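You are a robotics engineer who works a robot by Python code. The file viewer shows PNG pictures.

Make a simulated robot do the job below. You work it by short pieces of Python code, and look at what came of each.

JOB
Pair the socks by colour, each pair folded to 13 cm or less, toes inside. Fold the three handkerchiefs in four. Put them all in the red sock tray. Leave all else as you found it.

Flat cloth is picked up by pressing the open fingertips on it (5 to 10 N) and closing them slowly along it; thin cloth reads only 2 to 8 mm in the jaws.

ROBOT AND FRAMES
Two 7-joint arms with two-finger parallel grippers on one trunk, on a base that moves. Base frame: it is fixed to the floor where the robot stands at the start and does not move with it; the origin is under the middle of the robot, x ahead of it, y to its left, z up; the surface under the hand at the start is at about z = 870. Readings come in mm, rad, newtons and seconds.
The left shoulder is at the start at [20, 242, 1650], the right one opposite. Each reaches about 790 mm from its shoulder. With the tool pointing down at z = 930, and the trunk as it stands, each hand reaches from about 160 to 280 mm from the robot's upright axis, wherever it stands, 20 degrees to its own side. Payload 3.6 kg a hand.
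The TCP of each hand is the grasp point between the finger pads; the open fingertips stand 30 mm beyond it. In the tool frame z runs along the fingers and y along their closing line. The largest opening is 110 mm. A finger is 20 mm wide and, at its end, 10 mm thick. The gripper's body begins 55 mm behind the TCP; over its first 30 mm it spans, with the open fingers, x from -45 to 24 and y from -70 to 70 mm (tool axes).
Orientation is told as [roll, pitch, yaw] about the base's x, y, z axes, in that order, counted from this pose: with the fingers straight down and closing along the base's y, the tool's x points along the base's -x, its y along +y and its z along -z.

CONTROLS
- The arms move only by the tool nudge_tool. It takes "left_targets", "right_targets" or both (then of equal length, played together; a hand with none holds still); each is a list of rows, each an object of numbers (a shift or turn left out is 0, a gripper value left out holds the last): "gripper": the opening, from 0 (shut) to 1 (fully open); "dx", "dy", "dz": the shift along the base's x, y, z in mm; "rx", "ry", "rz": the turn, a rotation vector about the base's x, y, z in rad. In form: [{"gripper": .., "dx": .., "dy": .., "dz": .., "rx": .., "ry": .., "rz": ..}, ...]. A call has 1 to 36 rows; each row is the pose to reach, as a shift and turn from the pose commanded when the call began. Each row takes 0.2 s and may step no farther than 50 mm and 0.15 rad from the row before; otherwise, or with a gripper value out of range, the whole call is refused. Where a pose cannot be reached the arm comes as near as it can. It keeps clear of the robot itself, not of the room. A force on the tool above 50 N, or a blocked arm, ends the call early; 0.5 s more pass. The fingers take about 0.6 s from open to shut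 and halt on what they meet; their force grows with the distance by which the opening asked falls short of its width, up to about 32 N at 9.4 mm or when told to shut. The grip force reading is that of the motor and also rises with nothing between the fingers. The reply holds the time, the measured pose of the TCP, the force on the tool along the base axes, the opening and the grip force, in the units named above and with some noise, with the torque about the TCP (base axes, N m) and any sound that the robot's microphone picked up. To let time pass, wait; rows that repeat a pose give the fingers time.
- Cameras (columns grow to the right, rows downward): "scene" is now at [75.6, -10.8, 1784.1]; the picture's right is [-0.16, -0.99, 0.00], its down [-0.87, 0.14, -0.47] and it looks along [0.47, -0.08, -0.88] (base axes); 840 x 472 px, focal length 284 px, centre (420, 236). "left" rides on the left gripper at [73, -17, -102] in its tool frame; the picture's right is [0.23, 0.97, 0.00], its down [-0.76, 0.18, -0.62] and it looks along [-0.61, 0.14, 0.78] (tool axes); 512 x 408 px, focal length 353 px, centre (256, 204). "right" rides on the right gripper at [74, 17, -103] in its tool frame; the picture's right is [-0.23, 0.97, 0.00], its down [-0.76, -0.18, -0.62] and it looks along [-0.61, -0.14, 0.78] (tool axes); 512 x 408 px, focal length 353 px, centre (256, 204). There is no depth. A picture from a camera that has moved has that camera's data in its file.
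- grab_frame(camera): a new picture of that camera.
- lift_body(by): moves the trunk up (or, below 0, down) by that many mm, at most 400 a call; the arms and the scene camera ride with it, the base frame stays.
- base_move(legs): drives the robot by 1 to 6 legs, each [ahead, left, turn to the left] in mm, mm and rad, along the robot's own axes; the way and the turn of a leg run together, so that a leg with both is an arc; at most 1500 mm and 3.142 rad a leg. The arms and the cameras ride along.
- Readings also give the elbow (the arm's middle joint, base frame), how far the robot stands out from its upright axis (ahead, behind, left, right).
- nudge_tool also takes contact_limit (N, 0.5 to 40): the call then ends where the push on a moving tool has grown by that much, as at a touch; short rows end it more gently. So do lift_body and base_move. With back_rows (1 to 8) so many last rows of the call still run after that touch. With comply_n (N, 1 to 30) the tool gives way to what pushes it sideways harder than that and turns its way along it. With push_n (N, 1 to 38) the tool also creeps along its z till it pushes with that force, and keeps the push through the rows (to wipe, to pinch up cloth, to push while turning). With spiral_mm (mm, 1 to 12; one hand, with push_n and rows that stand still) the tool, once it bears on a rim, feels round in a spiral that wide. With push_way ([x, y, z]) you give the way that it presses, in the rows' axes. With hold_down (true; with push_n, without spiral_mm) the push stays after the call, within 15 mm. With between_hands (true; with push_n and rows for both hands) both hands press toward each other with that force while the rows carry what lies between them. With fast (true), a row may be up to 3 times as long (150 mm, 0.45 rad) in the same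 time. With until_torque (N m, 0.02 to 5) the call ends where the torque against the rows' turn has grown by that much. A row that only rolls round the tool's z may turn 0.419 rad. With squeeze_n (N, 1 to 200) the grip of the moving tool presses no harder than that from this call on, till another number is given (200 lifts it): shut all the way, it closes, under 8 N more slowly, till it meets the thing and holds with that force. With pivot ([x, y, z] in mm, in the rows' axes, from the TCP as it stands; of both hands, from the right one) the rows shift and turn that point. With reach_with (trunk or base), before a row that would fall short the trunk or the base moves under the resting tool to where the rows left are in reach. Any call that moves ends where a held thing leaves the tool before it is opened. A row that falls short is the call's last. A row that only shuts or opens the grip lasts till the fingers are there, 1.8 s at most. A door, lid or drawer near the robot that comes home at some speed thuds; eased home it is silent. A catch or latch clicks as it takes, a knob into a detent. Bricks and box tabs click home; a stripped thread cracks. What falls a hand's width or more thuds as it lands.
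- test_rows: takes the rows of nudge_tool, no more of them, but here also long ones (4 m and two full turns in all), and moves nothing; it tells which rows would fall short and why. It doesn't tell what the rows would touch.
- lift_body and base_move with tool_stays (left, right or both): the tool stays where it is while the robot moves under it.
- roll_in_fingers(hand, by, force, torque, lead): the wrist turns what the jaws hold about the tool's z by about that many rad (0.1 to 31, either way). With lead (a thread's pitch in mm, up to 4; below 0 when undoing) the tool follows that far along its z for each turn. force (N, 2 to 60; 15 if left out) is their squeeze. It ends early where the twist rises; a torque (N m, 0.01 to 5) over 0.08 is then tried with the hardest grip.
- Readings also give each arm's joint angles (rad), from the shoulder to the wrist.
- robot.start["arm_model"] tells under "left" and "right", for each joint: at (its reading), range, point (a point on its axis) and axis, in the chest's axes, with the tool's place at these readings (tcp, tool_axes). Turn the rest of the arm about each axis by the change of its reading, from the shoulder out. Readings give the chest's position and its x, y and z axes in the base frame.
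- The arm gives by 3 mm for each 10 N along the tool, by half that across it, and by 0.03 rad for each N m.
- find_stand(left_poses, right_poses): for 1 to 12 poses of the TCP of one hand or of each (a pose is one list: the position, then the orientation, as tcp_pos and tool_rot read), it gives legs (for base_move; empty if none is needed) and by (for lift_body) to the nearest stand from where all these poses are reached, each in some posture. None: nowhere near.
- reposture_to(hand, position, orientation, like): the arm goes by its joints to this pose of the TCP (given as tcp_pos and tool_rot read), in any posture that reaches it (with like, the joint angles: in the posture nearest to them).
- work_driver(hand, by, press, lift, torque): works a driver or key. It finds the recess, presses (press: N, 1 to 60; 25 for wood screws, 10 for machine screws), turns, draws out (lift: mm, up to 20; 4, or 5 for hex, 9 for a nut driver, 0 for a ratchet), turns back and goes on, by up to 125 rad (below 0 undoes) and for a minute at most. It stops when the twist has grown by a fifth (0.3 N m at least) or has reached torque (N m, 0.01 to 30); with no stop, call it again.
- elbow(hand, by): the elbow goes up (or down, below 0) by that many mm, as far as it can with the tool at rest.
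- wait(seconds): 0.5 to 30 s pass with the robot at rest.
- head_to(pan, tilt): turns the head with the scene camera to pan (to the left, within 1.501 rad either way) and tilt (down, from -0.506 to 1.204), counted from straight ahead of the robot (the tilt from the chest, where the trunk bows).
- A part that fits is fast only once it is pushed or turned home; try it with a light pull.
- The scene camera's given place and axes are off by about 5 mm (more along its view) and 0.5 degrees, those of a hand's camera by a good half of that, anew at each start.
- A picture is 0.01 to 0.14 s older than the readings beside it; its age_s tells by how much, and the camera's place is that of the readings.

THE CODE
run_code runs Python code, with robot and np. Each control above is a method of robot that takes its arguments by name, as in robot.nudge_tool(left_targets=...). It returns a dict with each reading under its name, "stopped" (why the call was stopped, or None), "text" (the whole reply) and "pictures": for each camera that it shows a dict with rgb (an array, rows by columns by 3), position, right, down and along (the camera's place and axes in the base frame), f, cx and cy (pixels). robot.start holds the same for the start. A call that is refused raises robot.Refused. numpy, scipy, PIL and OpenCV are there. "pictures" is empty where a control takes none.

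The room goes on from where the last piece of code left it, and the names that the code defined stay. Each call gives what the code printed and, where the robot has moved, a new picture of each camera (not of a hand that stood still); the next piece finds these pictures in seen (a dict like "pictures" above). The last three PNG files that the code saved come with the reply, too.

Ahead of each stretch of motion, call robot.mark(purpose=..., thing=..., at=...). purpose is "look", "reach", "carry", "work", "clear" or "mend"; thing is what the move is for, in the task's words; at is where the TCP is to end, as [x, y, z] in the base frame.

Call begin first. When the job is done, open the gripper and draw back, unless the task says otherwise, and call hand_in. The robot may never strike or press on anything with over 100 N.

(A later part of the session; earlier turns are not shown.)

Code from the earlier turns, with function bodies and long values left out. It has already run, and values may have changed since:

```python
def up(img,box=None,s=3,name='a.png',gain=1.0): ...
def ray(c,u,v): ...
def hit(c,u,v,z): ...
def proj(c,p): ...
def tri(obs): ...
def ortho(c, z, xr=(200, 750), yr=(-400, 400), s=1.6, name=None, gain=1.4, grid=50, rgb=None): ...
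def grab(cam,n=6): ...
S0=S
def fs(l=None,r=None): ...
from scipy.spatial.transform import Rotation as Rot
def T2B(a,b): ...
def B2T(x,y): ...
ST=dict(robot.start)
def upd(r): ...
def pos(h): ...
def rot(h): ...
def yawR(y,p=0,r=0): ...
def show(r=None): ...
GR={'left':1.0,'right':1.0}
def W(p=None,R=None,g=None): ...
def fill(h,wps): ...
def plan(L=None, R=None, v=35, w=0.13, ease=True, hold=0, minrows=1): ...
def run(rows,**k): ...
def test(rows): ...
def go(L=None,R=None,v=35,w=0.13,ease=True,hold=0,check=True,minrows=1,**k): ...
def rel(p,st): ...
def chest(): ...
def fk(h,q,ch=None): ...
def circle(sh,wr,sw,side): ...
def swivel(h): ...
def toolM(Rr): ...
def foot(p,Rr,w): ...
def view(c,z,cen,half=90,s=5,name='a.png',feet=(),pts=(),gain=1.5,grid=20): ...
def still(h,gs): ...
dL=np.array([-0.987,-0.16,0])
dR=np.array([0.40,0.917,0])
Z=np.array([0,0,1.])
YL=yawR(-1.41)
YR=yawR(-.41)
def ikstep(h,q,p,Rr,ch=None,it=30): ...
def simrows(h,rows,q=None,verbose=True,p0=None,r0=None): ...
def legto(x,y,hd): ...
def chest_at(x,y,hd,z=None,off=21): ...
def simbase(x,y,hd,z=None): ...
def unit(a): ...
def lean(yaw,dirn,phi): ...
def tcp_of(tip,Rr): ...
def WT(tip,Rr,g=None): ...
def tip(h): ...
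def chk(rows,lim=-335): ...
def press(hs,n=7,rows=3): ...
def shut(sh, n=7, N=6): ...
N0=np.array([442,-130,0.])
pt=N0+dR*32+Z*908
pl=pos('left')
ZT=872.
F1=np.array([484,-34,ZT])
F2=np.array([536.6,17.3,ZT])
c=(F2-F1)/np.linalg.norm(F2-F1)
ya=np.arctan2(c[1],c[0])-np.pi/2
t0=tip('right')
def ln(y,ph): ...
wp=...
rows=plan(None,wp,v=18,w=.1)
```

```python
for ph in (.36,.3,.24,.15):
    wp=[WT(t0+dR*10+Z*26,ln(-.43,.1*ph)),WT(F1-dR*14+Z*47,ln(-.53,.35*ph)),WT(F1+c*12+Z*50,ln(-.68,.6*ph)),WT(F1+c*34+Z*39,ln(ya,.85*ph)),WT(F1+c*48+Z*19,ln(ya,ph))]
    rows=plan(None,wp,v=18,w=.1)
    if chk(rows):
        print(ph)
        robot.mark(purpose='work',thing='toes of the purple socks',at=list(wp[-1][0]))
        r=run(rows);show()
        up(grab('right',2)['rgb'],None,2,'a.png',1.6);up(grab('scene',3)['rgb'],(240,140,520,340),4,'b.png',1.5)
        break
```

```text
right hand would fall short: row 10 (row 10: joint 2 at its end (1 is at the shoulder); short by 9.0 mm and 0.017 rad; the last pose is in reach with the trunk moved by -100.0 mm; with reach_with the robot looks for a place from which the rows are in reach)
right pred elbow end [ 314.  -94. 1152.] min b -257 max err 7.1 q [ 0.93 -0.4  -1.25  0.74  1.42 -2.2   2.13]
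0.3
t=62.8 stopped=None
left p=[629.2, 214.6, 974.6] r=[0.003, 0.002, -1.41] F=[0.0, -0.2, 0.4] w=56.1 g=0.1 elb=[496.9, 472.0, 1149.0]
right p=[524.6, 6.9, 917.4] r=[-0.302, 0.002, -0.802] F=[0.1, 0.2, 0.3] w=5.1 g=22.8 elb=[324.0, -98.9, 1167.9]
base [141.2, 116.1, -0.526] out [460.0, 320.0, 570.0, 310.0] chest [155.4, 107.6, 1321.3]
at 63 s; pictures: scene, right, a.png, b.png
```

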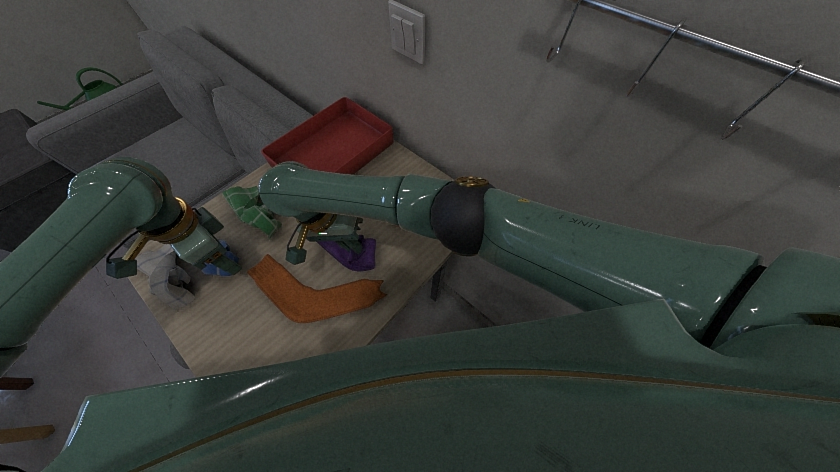

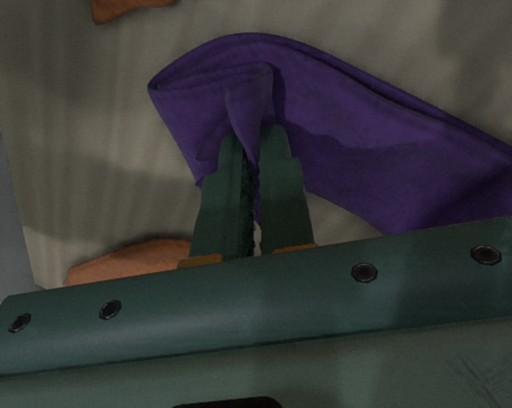

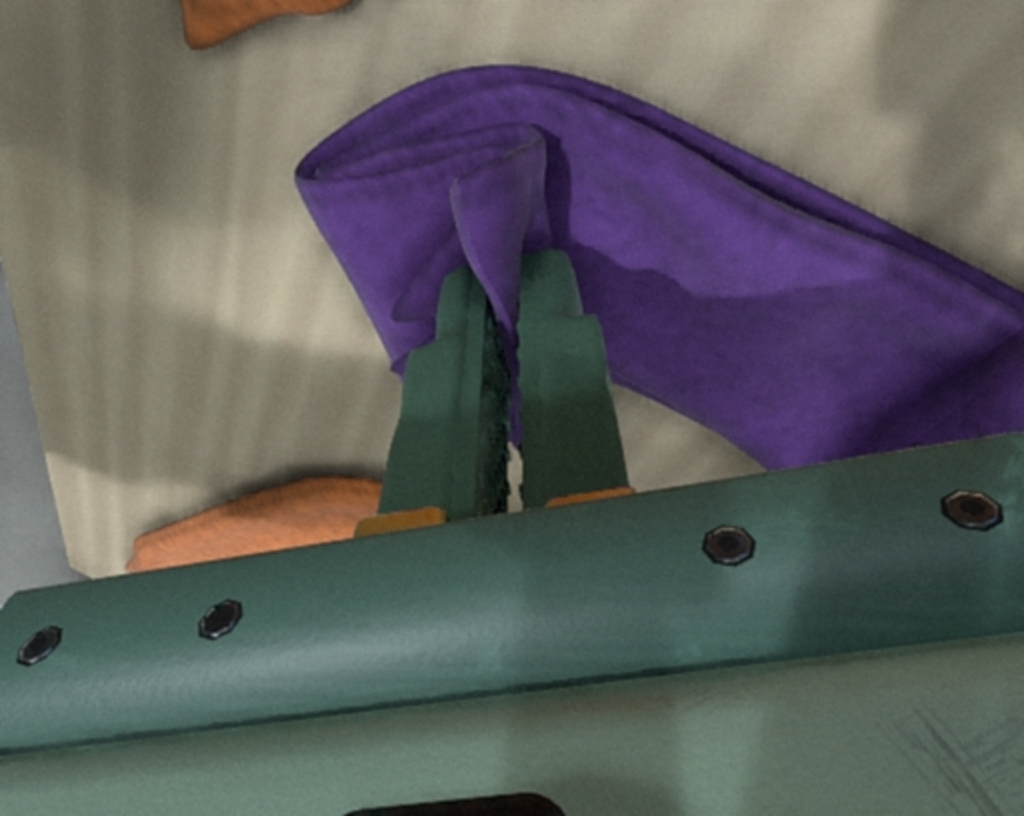

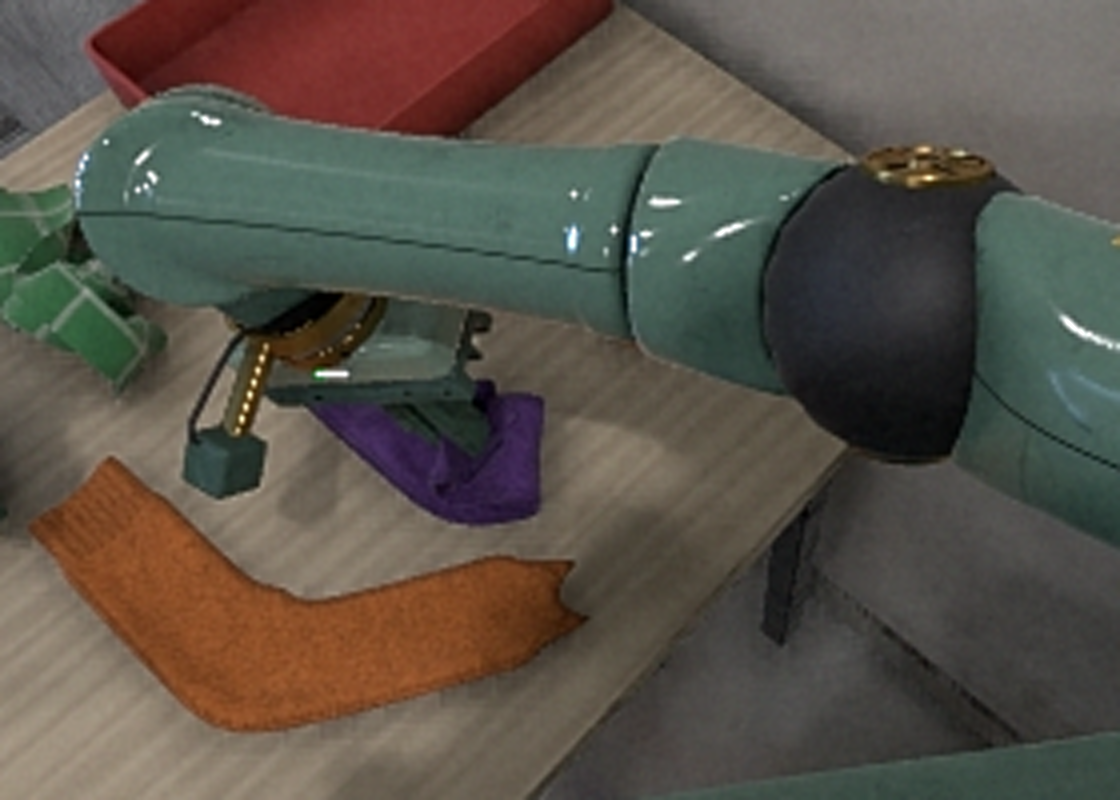

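```python
t1=tip('right')
wp=[WT(t1-Z*6,ln(ya,.25),10),WT(t1+c*14-Z*3,ln(ya,.15),34),WT(t1+c*14+Z*36,ln(ya,.05),40)]
rows=plan(None,wp,v=[5,8,22],w=.1,ease=False)
if chk(rows):
    robot.mark(purpose='clear',thing='toes of the purple socks',at=list(wp[-1][0]))
    run(rows)
    Ra=grab('right',2);view(Ra,880,(525,0),100,4.5,'a.png')
    C0=np.array([660,37,0.])
    rows=plan([W([632,190,972],YL),W(C0+dL*32+Z*935,YL,50)],[W([500,-70,945],yawR(-.6)),W([465,-160,945],yawR(-.41),44)],v=32)
    if chk(rows):
        robot.mark(purpose='reach',thing='cuffs of the purple socks',at=list(C0+dL*32+Z*903))
        run(rows);show()
        view(grab('left',2),874,(590,10),110,4.5,'b.png',[foot(pos('left'),rot('left'),50)])
        ortho(grab('scene',4),876,xr=(400,720),yr=(-200,200),s=3,name='c.png',grid=20);
```

```text
right pred elbow end [ 313. -166. 1158.] min b -212 max err 0.0 q [ 1.04 -0.18 -1.4   1.17  1.6  -2.    2.23]
right pred elbow end [ 217. -309. 1144.] min b -339 max err 0.0 q [ 0.97  0.37 -1.3   1.62  1.6  -1.95  1.67]
elbow near wall
at 64 s; pictures: scene, right, a.png
```

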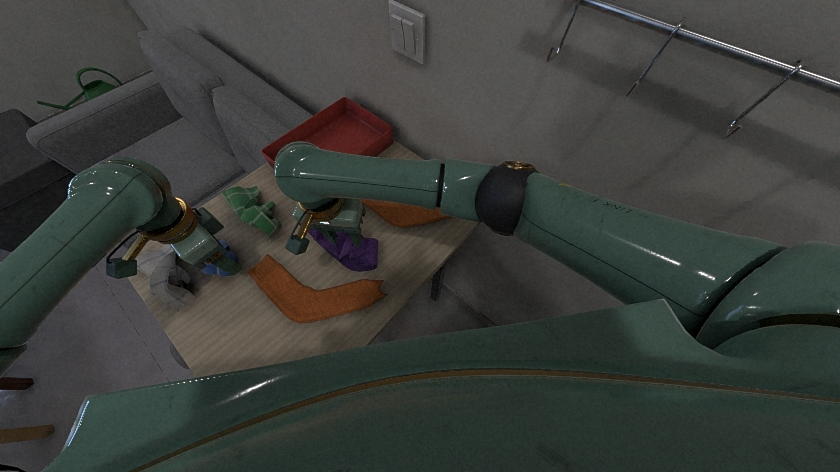

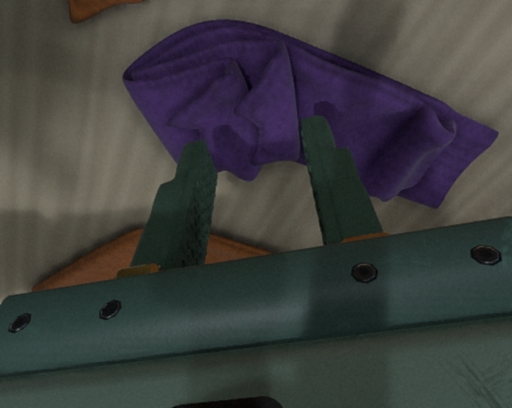

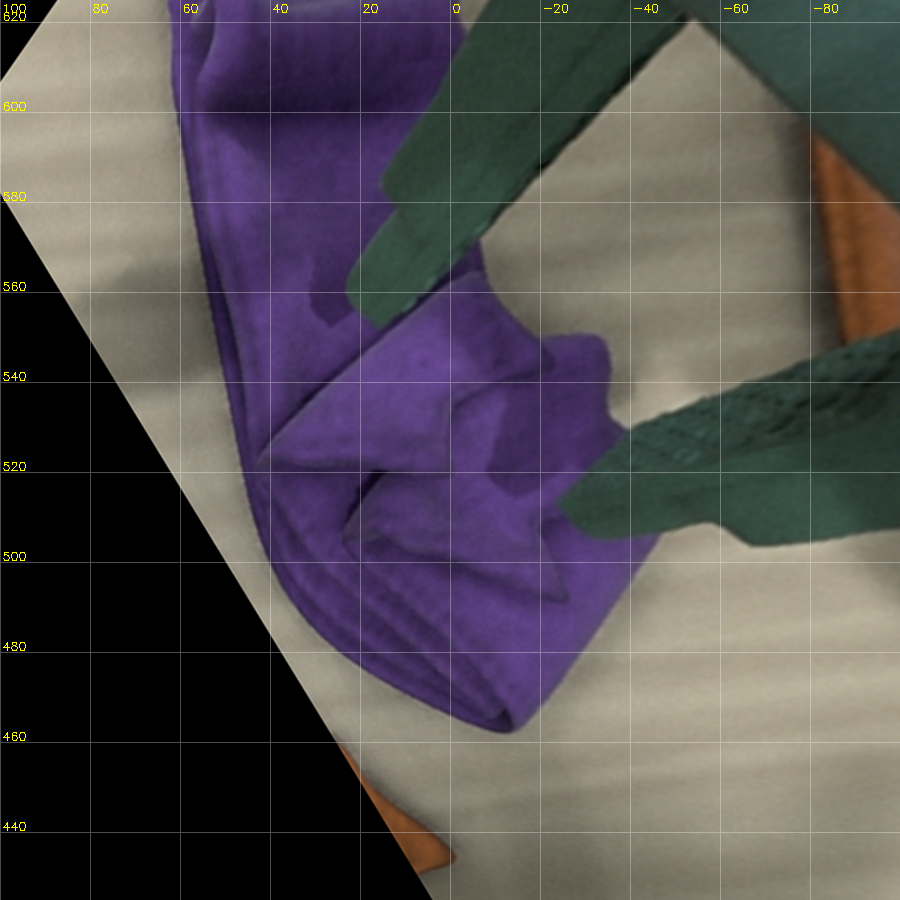

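```python
Sc=grab('scene',3)
for nm,a,b in [('switch near-bottom',(484,159),(424,65)),('switch far-bottom',(473,145),(390,53))]:
    p,e=tri([(S0,*a),(Sc,*b)]);print(nm,p.round(),B2T(*p[:2]).round(),e)
print(swivel('right'))
robot.mark(purpose='clear',thing='toes of the purple socks',at=[478,-235,940])
r=upd(robot.elbow(hand='right',by=-65));show(r);print(swivel('right'))
C0=np.array([660,37,0.])
rows=plan([W([632,185,972],YL),W(C0+dL*32+Z*935,YL,50)],[W([505,-100,945],yawR(-.6)),W([480,-235,940],yawR(-.41),36)],v=32)
print(chk(rows))
```

```text
switch near-bottom [ 664. -313. 1116.] [ 608. -411.] [np.float64(4.2), np.float64(4.2)]
switch far-bottom [ 746. -296. 1106.] [ 692. -406.] [np.float64(3.2), np.float64(3.2)]
(58, 1)
t=65.5 stopped=None
left p=[629.4, 214.6, 974.7] r=[0.003, 0.002, -1.41] F=[0.3, 0.2, 0.0] w=56.1 g=0.1 elb=[496.9, 472.0, 1149.0]
right p=[529.7, 11.4, 954.5] r=[-0.049, 0.0, -0.801] F=[0.1, 0.3, -0.3] w=40.0 g=0.1 elb=[280.0, -112.1, 1107.1]
base [141.2, 116.1, -0.526] out [450.0, 320.0, 570.0, 310.0] chest [155.4, 107.4, 1321.4]
(25, 0)
right pred elbow end [ 195. -266. 1089.] min b -293 max err 0.0 q [ 0.7   0.26 -0.74  1.46  1.42 -2.25  1.39]
True
at 65 s; pictures: scene
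```

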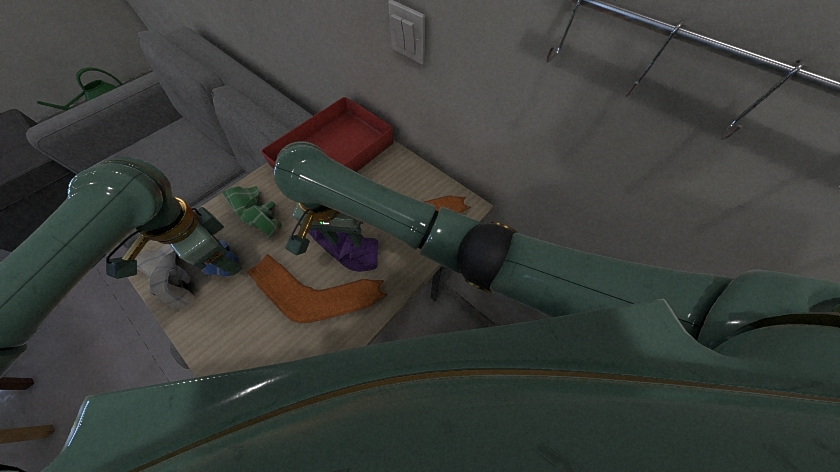

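```python
robot.mark(purpose='reach',thing='cuffs of the purple socks',at=list(C0+dL*32+Z*903))
rows=plan([W([632,185,972],YL),W(C0+dL*32+Z*935,YL,50)],[W([505,-100,945],yawR(-.6)),W([484,-228,940],yawR(-.41),38)],v=32)
if chk(rows):
    run(rows);show()
    view(grab('left',2),874,(600,10),100,4.5,'b.png',[foot(pos('left'),rot('left'),50)])
    ortho(grab('scene',4),880,xr=(420,700),yr=(-160,160),s=3.5,name='c.png',grid=20);
```

```text
right pred elbow end [ 199. -263. 1090.] min b -290 max err 0.0 q [ 0.71  0.24 -0.75  1.45  1.42 -2.25  1.4 ]
t=68.0 stopped=None
left p=[628.1, 31.4, 935.4] r=[0.003, 0.0, -1.41] F=[-0.1, -0.1, -0.1] w=50.1 g=0.1 elb=[517.0, 298.0, 1101.2]
right p=[483.9, -228.2, 940.1] r=[0.0, 0.005, -0.408] F=[0.0, 0.5, -0.2] w=37.0 g=0.0 elb=[199.8, -271.8, 1097.1]
base [141.2, 116.1, -0.526] out [530.0, 320.0, 420.0, 380.0] chest [155.4, 107.5, 1321.5]
at 68 s; pictures: scene, right, left, b.png, c.png
```

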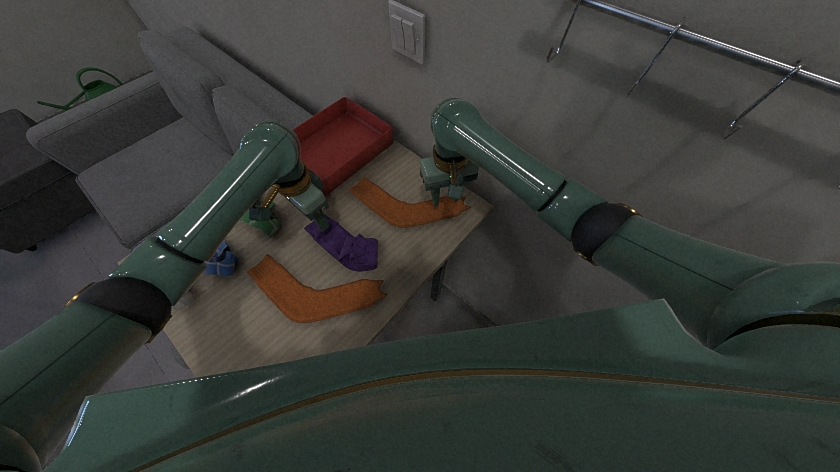

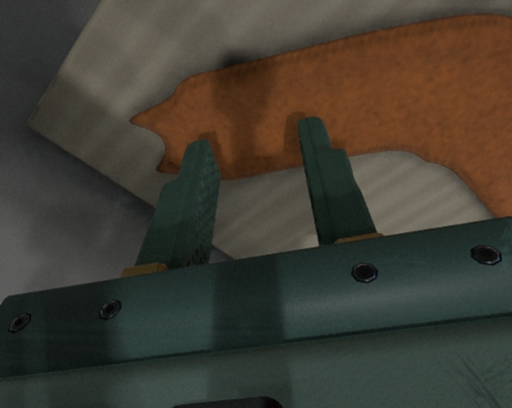

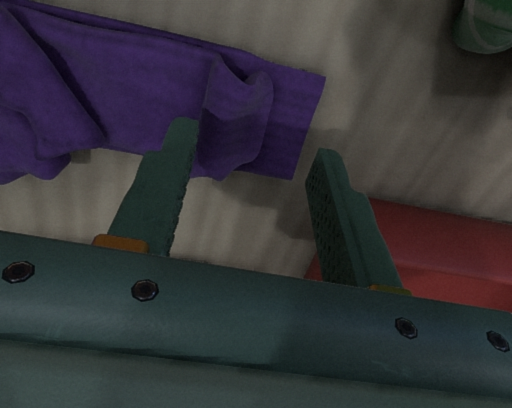

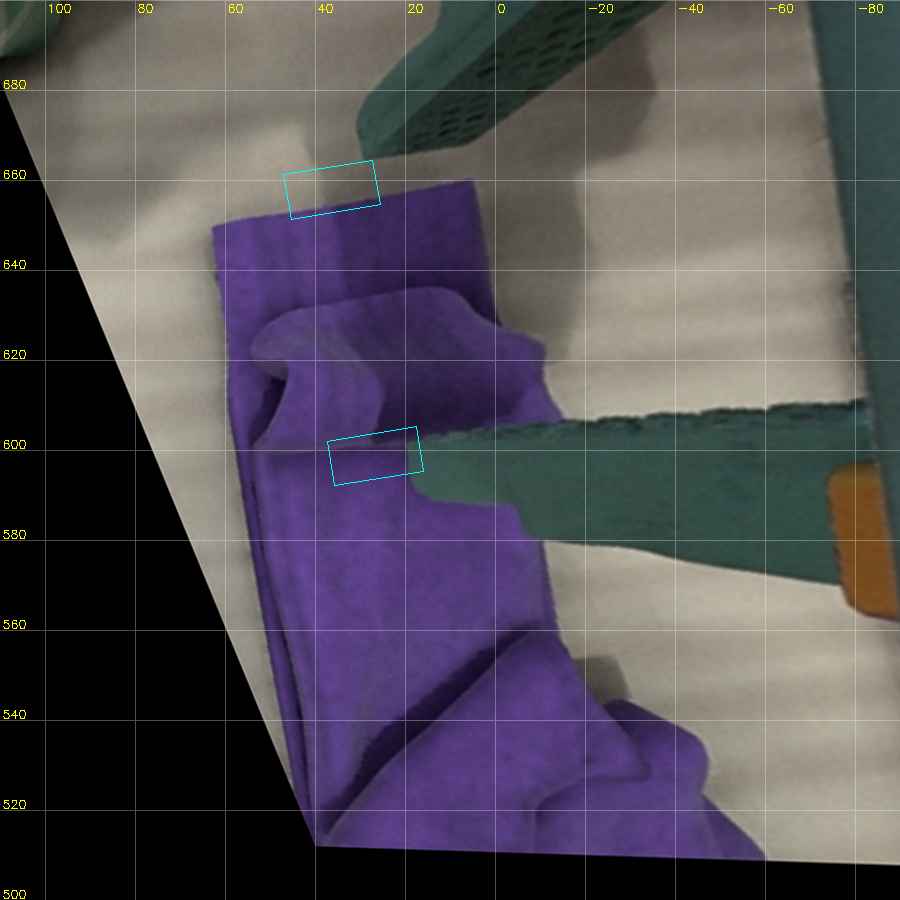

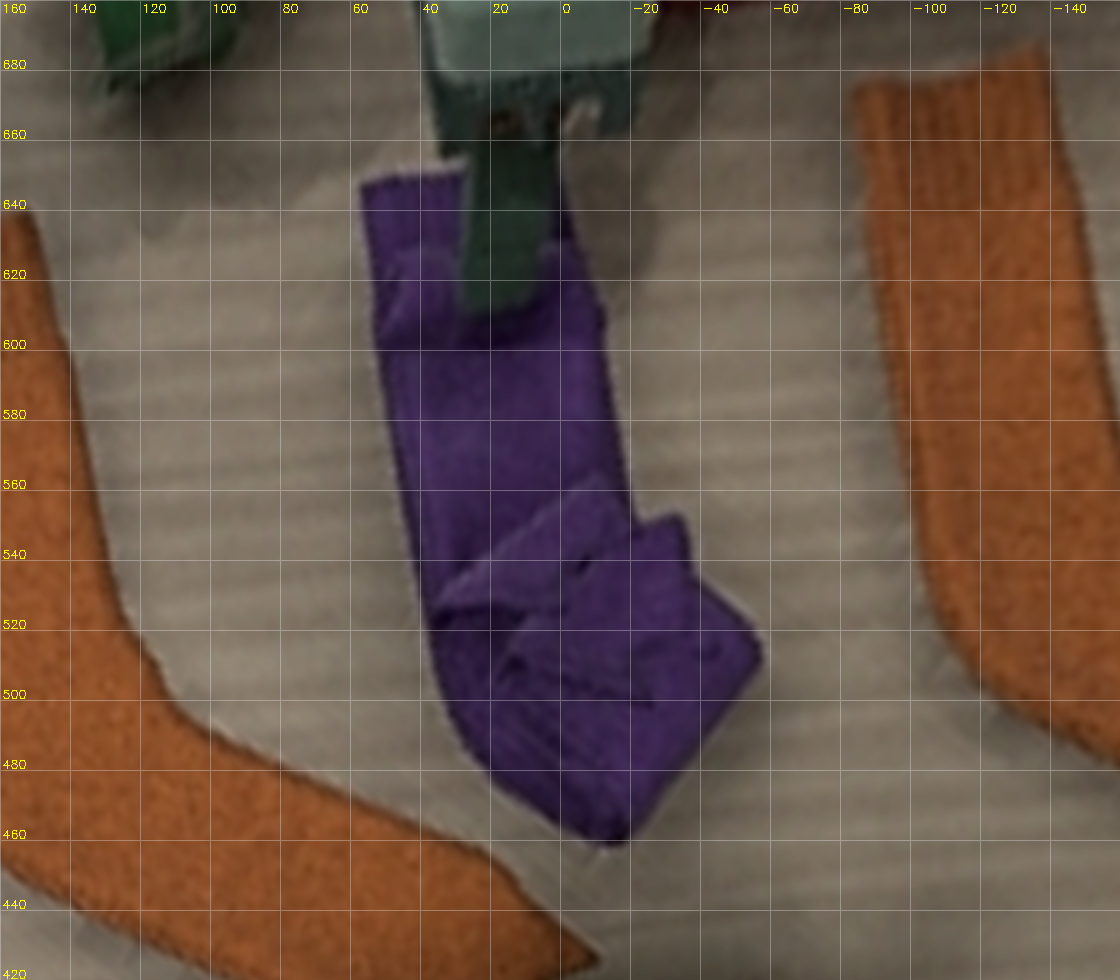

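```python
C0=np.array([655,33,0.])
robot.mark(purpose='reach',thing='cuffs of the purple socks',at=list(C0+dL*32+Z*902))
go([W(C0+dL*32+Z*906,YL,48)],v=16,ease=False);press(['left'],rows=4)
shut({'left':dL*19});show()
up(grab('left',2)['rgb'],None,2,'a.png',1.6)
```

```text
press [([623.8, 28.2, 902.0], [-0.1, 1.0, 6.4])] 69.8
shut [([606.0, 24.8, 902.2], [1.5, 0.3, 5.8], 5.8, 24.5)] 71.6
t=71.6 stopped=None
left p=[606.0, 24.8, 902.2] r=[-0.005, -0.005, -1.41] F=[1.5, 0.3, 5.8] w=5.8 g=24.5 elb=[502.0, 296.0, 1086.9]
right p=[483.8, -228.0, 940.1] r=[0.0, 0.005, -0.408] F=[0.1, 0.1, -0.1] w=37.0 g=0.2 elb=[199.8, -271.8, 1097.1]
base [141.2, 116.1, -0.526] out [520.0, 320.0, 410.0, 380.0] chest [155.2, 107.4, 1321.5]
at 72 s; pictures: scene, left, a.png
```

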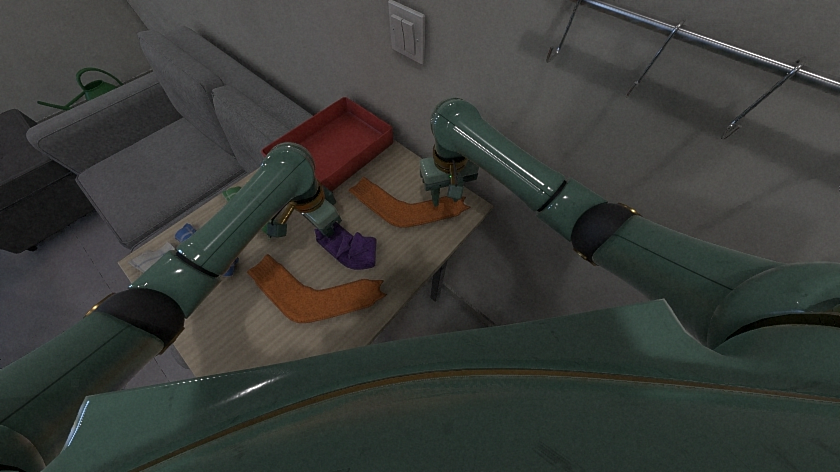

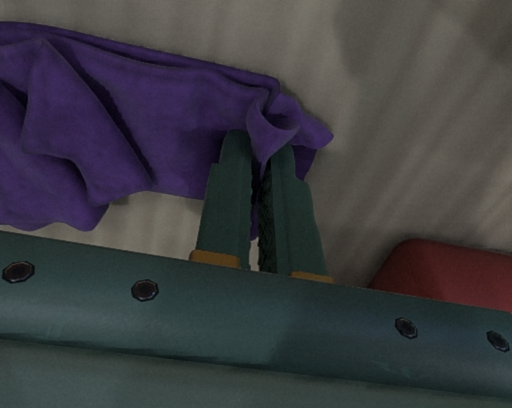

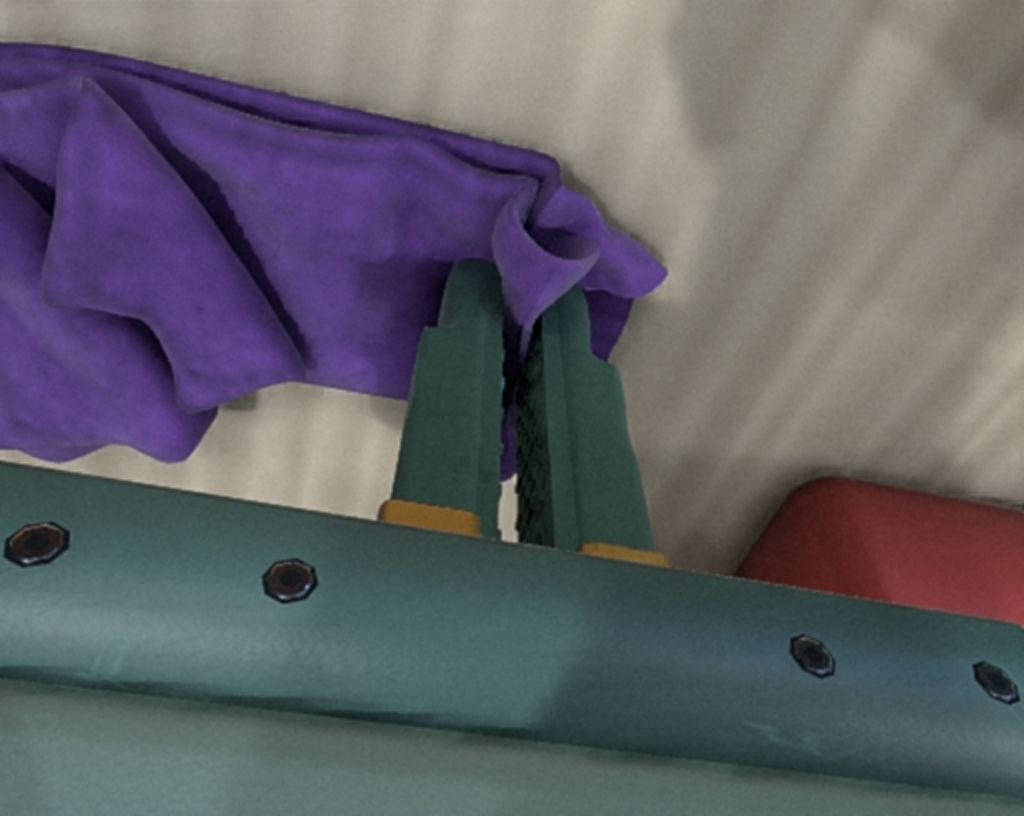

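```python
F1=np.array([486,-36,ZT]);F2=np.array([534,13,ZT]);c=unit(0.82);yb=0.82-np.pi/2
t0=tip('left')
def ln2(y,ph): return lean(y,-unit(y+np.pi/2),ph)
for ph in (.5,.42,.35,.28,.2):
    wp=[WT(t0+dL*12+Z*30,ln2(-1.38,.1*ph)),WT(F2-dL*26+Z*60,ln2(-1.22,.3*ph)),WT(F2-c*5+Z*63,ln2(-1.0,.55*ph)),WT(F2-c*33+Z*50,ln2(yb,.85*ph)),WT(F1+c*17+Z*28,ln2(yb,ph))]
    rows=plan(wp,None,v=18,w=.11)
    if chk(rows):
        print(ph)
        robot.mark(purpose='work',thing='cuffs of the purple socks',at=list(wp[-1][0]))
        r=run(rows);show()
        up(grab('left',2)['rgb'],None,2,'a.png',1.6);up(grab('scene',3)['rgb'],(240,140,520,340),4,'b.png',1.5)
        break
```

```text
0.5
t=74.7 stopped=None
left p=[486.1, -33.6, 923.6] r=[0.501, 0.0, -0.751] F=[0.4, 0.0, 0.3] w=5.5 g=23.9 elb=[512.0, 170.9, 1142.1]
right p=[483.9, -228.0, 940.2] r=[0.0, 0.005, -0.408] F=[-0.1, 0.1, 0.0] w=37.0 g=0.2 elb=[199.8, -271.8, 1097.1]
base [141.2, 116.1, -0.526] out [520.0, 320.0, 300.0, 380.0] chest [155.3, 107.3, 1321.3]
at 76 s; pictures: scene, left, a.png, b.png
```

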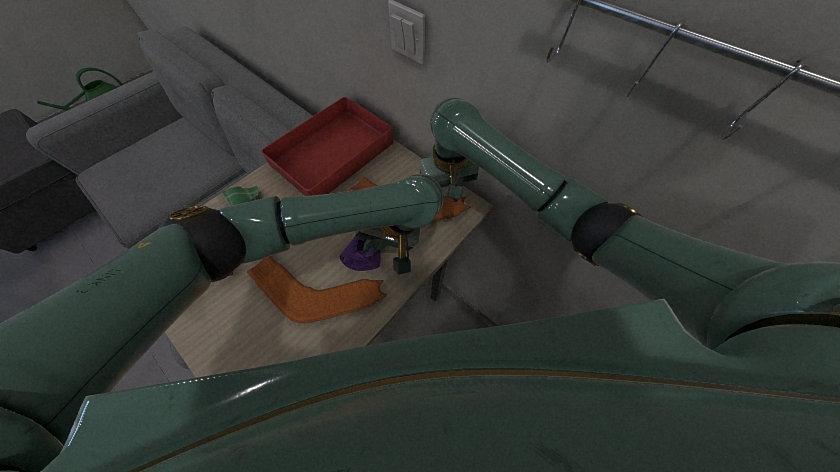

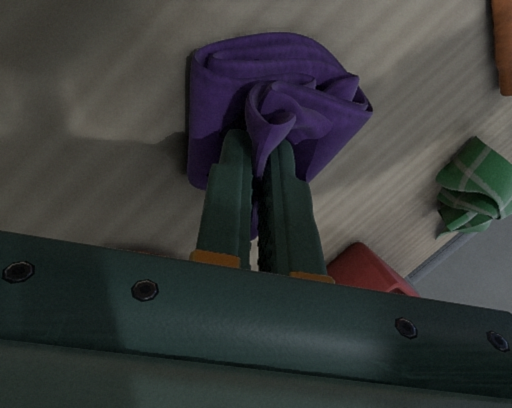

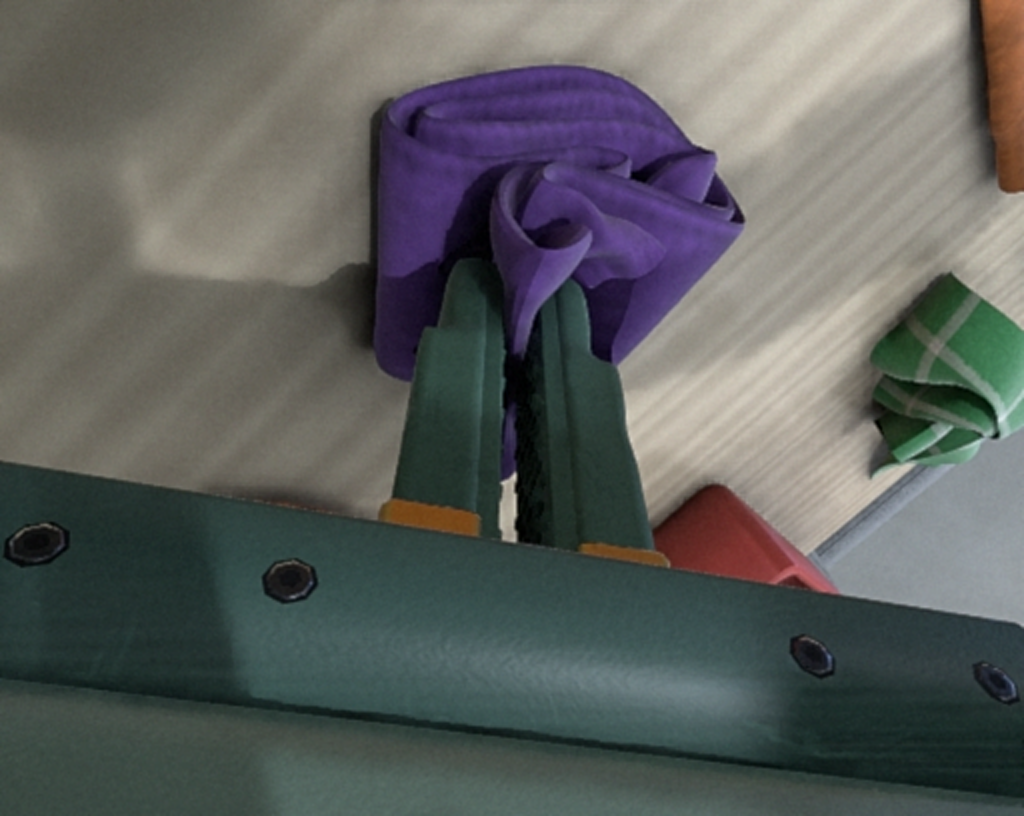

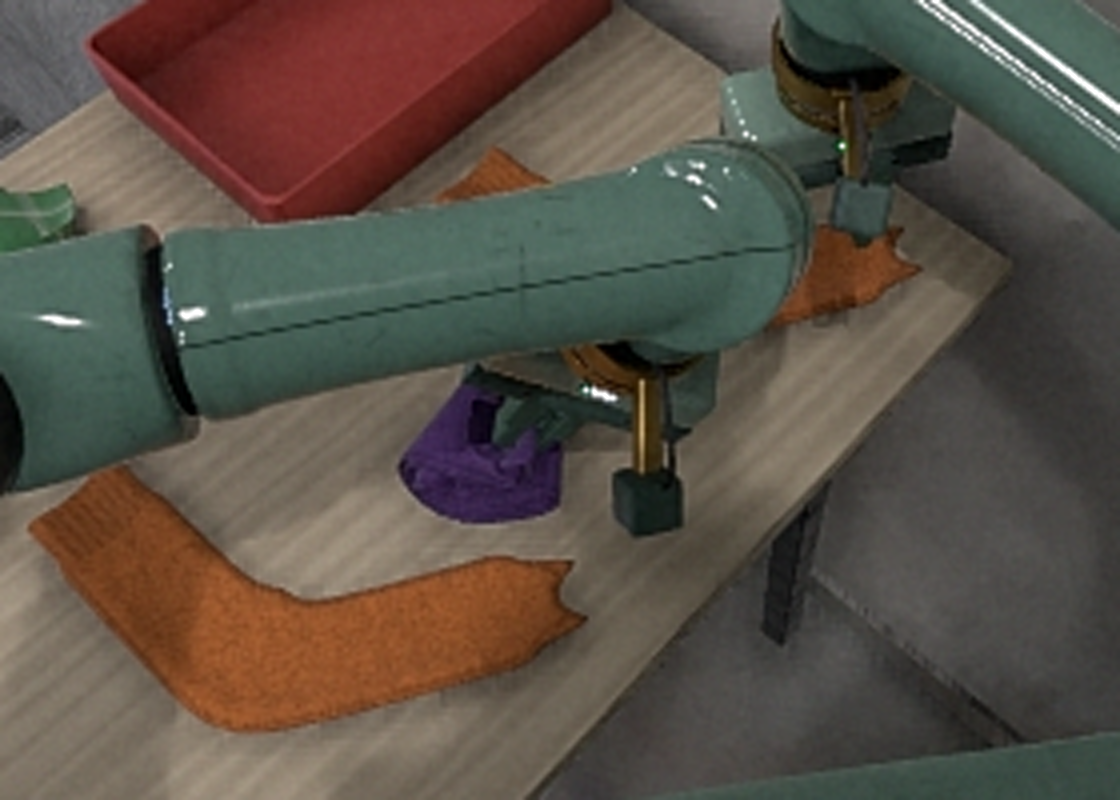

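```python
t1=tip('left');sd=np.array([-c[1],c[0],0])
wp=[WT(t1-c*7-Z*4+sd*2,ln2(yb,.55)),WT(t1-c*10-Z*5+sd*2,ln2(yb,.5),12),WT(t1-c*27+Z*0+sd*2,ln2(yb,.3),36),WT(t1-c*22+Z*40,ln2(yb,.1),60),WT([505,-8,945],yawR(yb),100)]
rows=plan(wp,None,v=[6,5,8,22,25],w=.1,ease=False)
if chk(rows):
    robot.mark(purpose='clear',thing='cuffs of the purple socks',at=list(wp[-1][0]))
    run(rows);show()
    La=grab('left',2);view(La,885,(510,-5),80,5.5,'a.png');up(La['rgb'],None,2,'b.png',1.6)
    ortho(grab('scene',4),885,xr=(420,700),yr=(-160,160),s=3.5,name='c.png',grid=20);
```

```text
t=79.7 stopped=None
left p=[505.5, -7.5, 975.2] r=[0.002, 0.0, -0.754] F=[0.3, 0.5, 0.4] w=100.1 g=0.0 elb=[546.9, 277.8, 1138.9]
right p=[484.0, -228.0, 940.4] r=[0.0, 0.005, -0.408] F=[-0.1, -0.2, -0.1] w=37.0 g=0.0 elb=[199.8, -271.8, 1097.1]
base [141.2, 116.1, -0.526] out [520.0, 320.0, 410.0, 380.0] chest [155.3, 107.3, 1321.3]
at 80 s; pictures: scene, left, a.png, b.png, c.png
```

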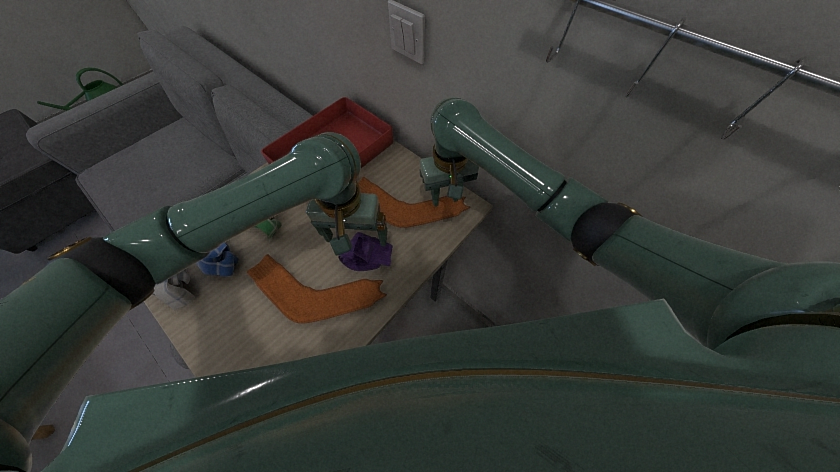

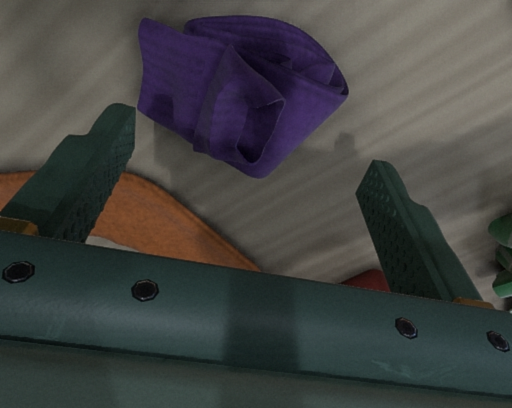

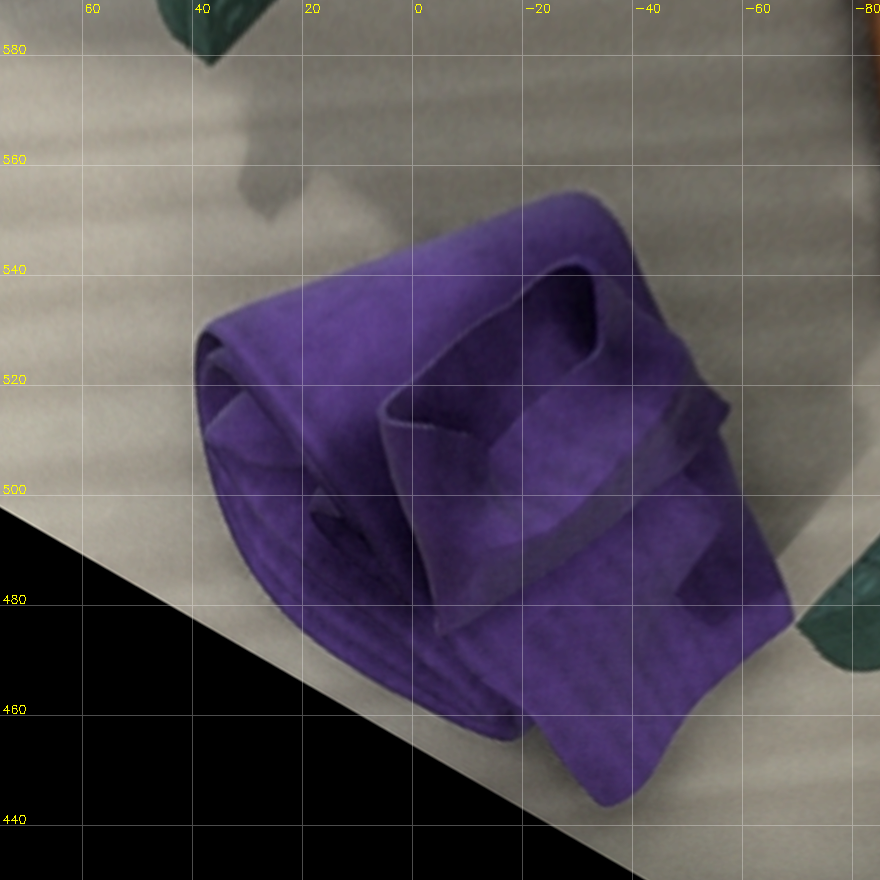

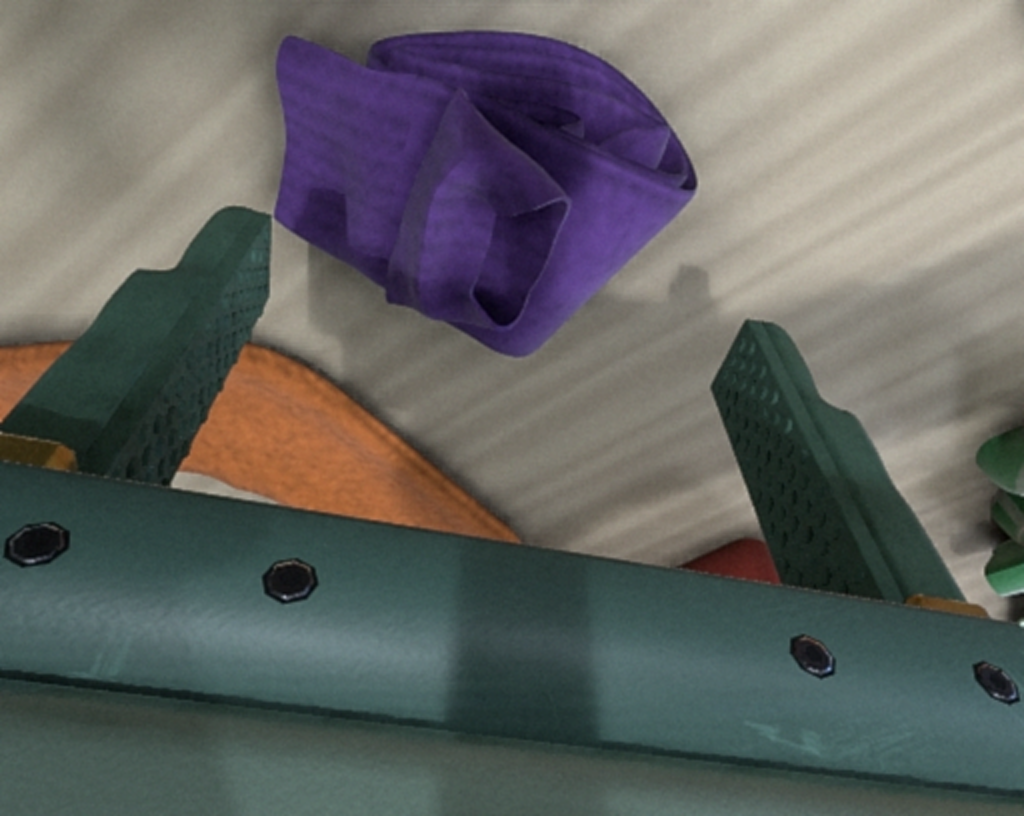

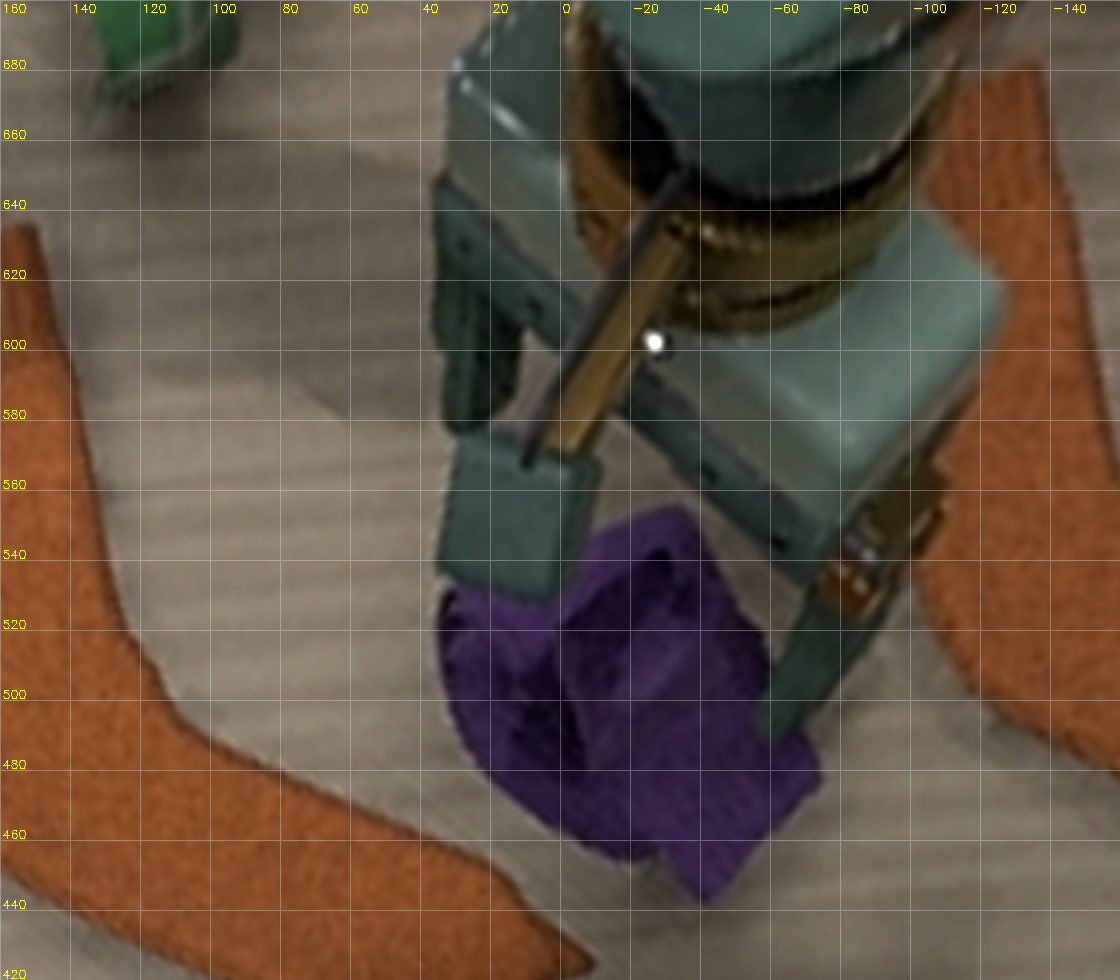

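```python
yp=np.radians(33.5)-np.pi/2
pc=np.array([503,-20,0.])
robot.mark(purpose='reach',thing='purple pair',at=list(pc+Z*903))
go([W(pc+Z*935,yawR(yp),110),W(pc+Z*903.5,yawR(yp),110)],v=[28,16],ease=False);show()
up(grab('left',2)['rgb'],None,2,'a.png',1.6)
```

```text
t=81.0 stopped=None
left p=[502.8, -20.5, 902.8] r=[-0.005, 0.003, -0.986] F=[0.2, 0.0, 0.0] w=109.9 g=0.0 elb=[516.1, 268.9, 1103.9]
right p=[484.1, -228.1, 940.4] r=[0.0, 0.005, -0.408] F=[0.2, 0.0, 0.1] w=37.0 g=0.0 elb=[199.8, -271.8, 1097.1]
base [141.2, 116.1, -0.526] out [520.0, 320.0, 390.0, 380.0] chest [155.4, 107.3, 1321.3]
at 81 s; pictures: scene, left, a.png
```

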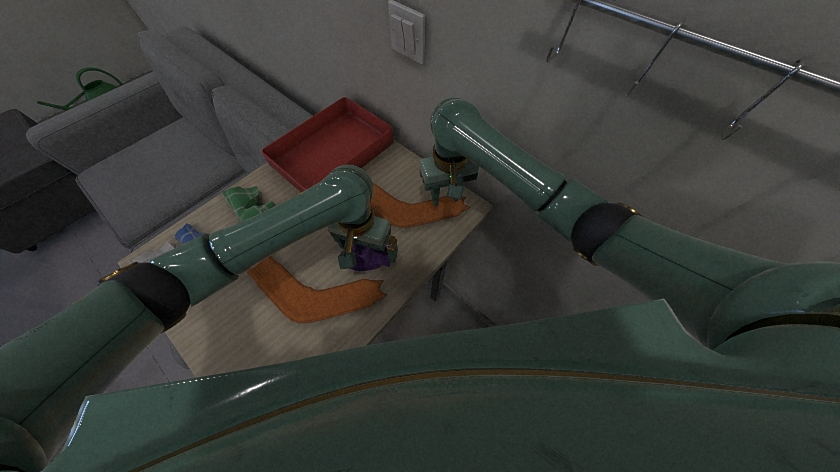

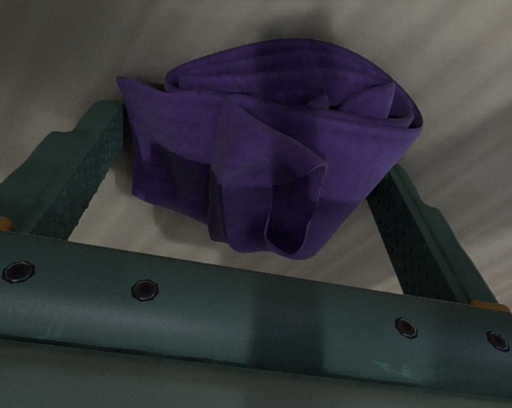

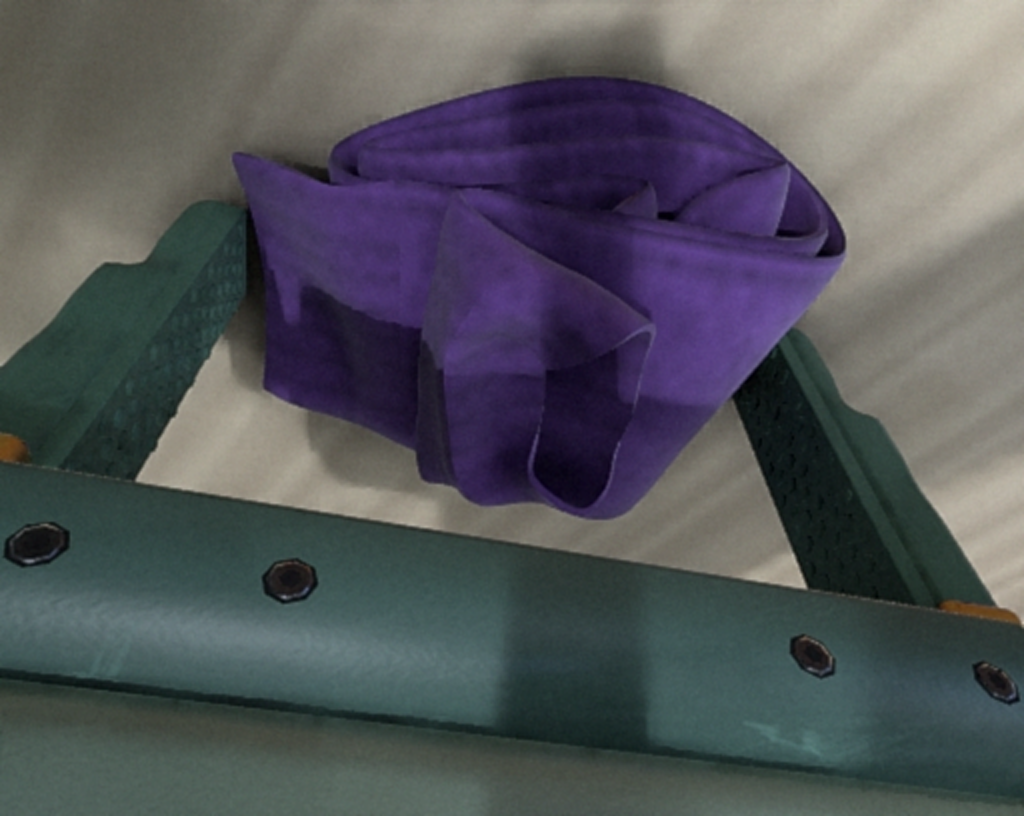

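```python
u=unit(np.radians(33.5));pl=pos('left')
go([W(pl+u*9-Z*1,yawR(yp),40)],v=1.6,ease=False,hold=1);show()
up(grab('left',2)['rgb'],None,2,'a.png',1.6)
```

```text
t=82.6 stopped=None
left p=[510.2, -15.3, 901.6] r=[0.002, -0.002, -0.986] F=[-0.3, -0.3, 0.5] w=40.5 g=0.2 elb=[518.0, 274.0, 1105.0]
right p=[484.0, -228.2, 940.4] r=[0.0, 0.005, -0.408] F=[0.3, 0.1, 0.0] w=37.0 g=0.0 elb=[199.8, -271.8, 1097.1]
base [141.2, 116.1, -0.526] out [520.0, 320.0, 400.0, 380.0] chest [155.3, 107.2, 1321.3]
at 83 s; pictures: scene, left, a.png
```

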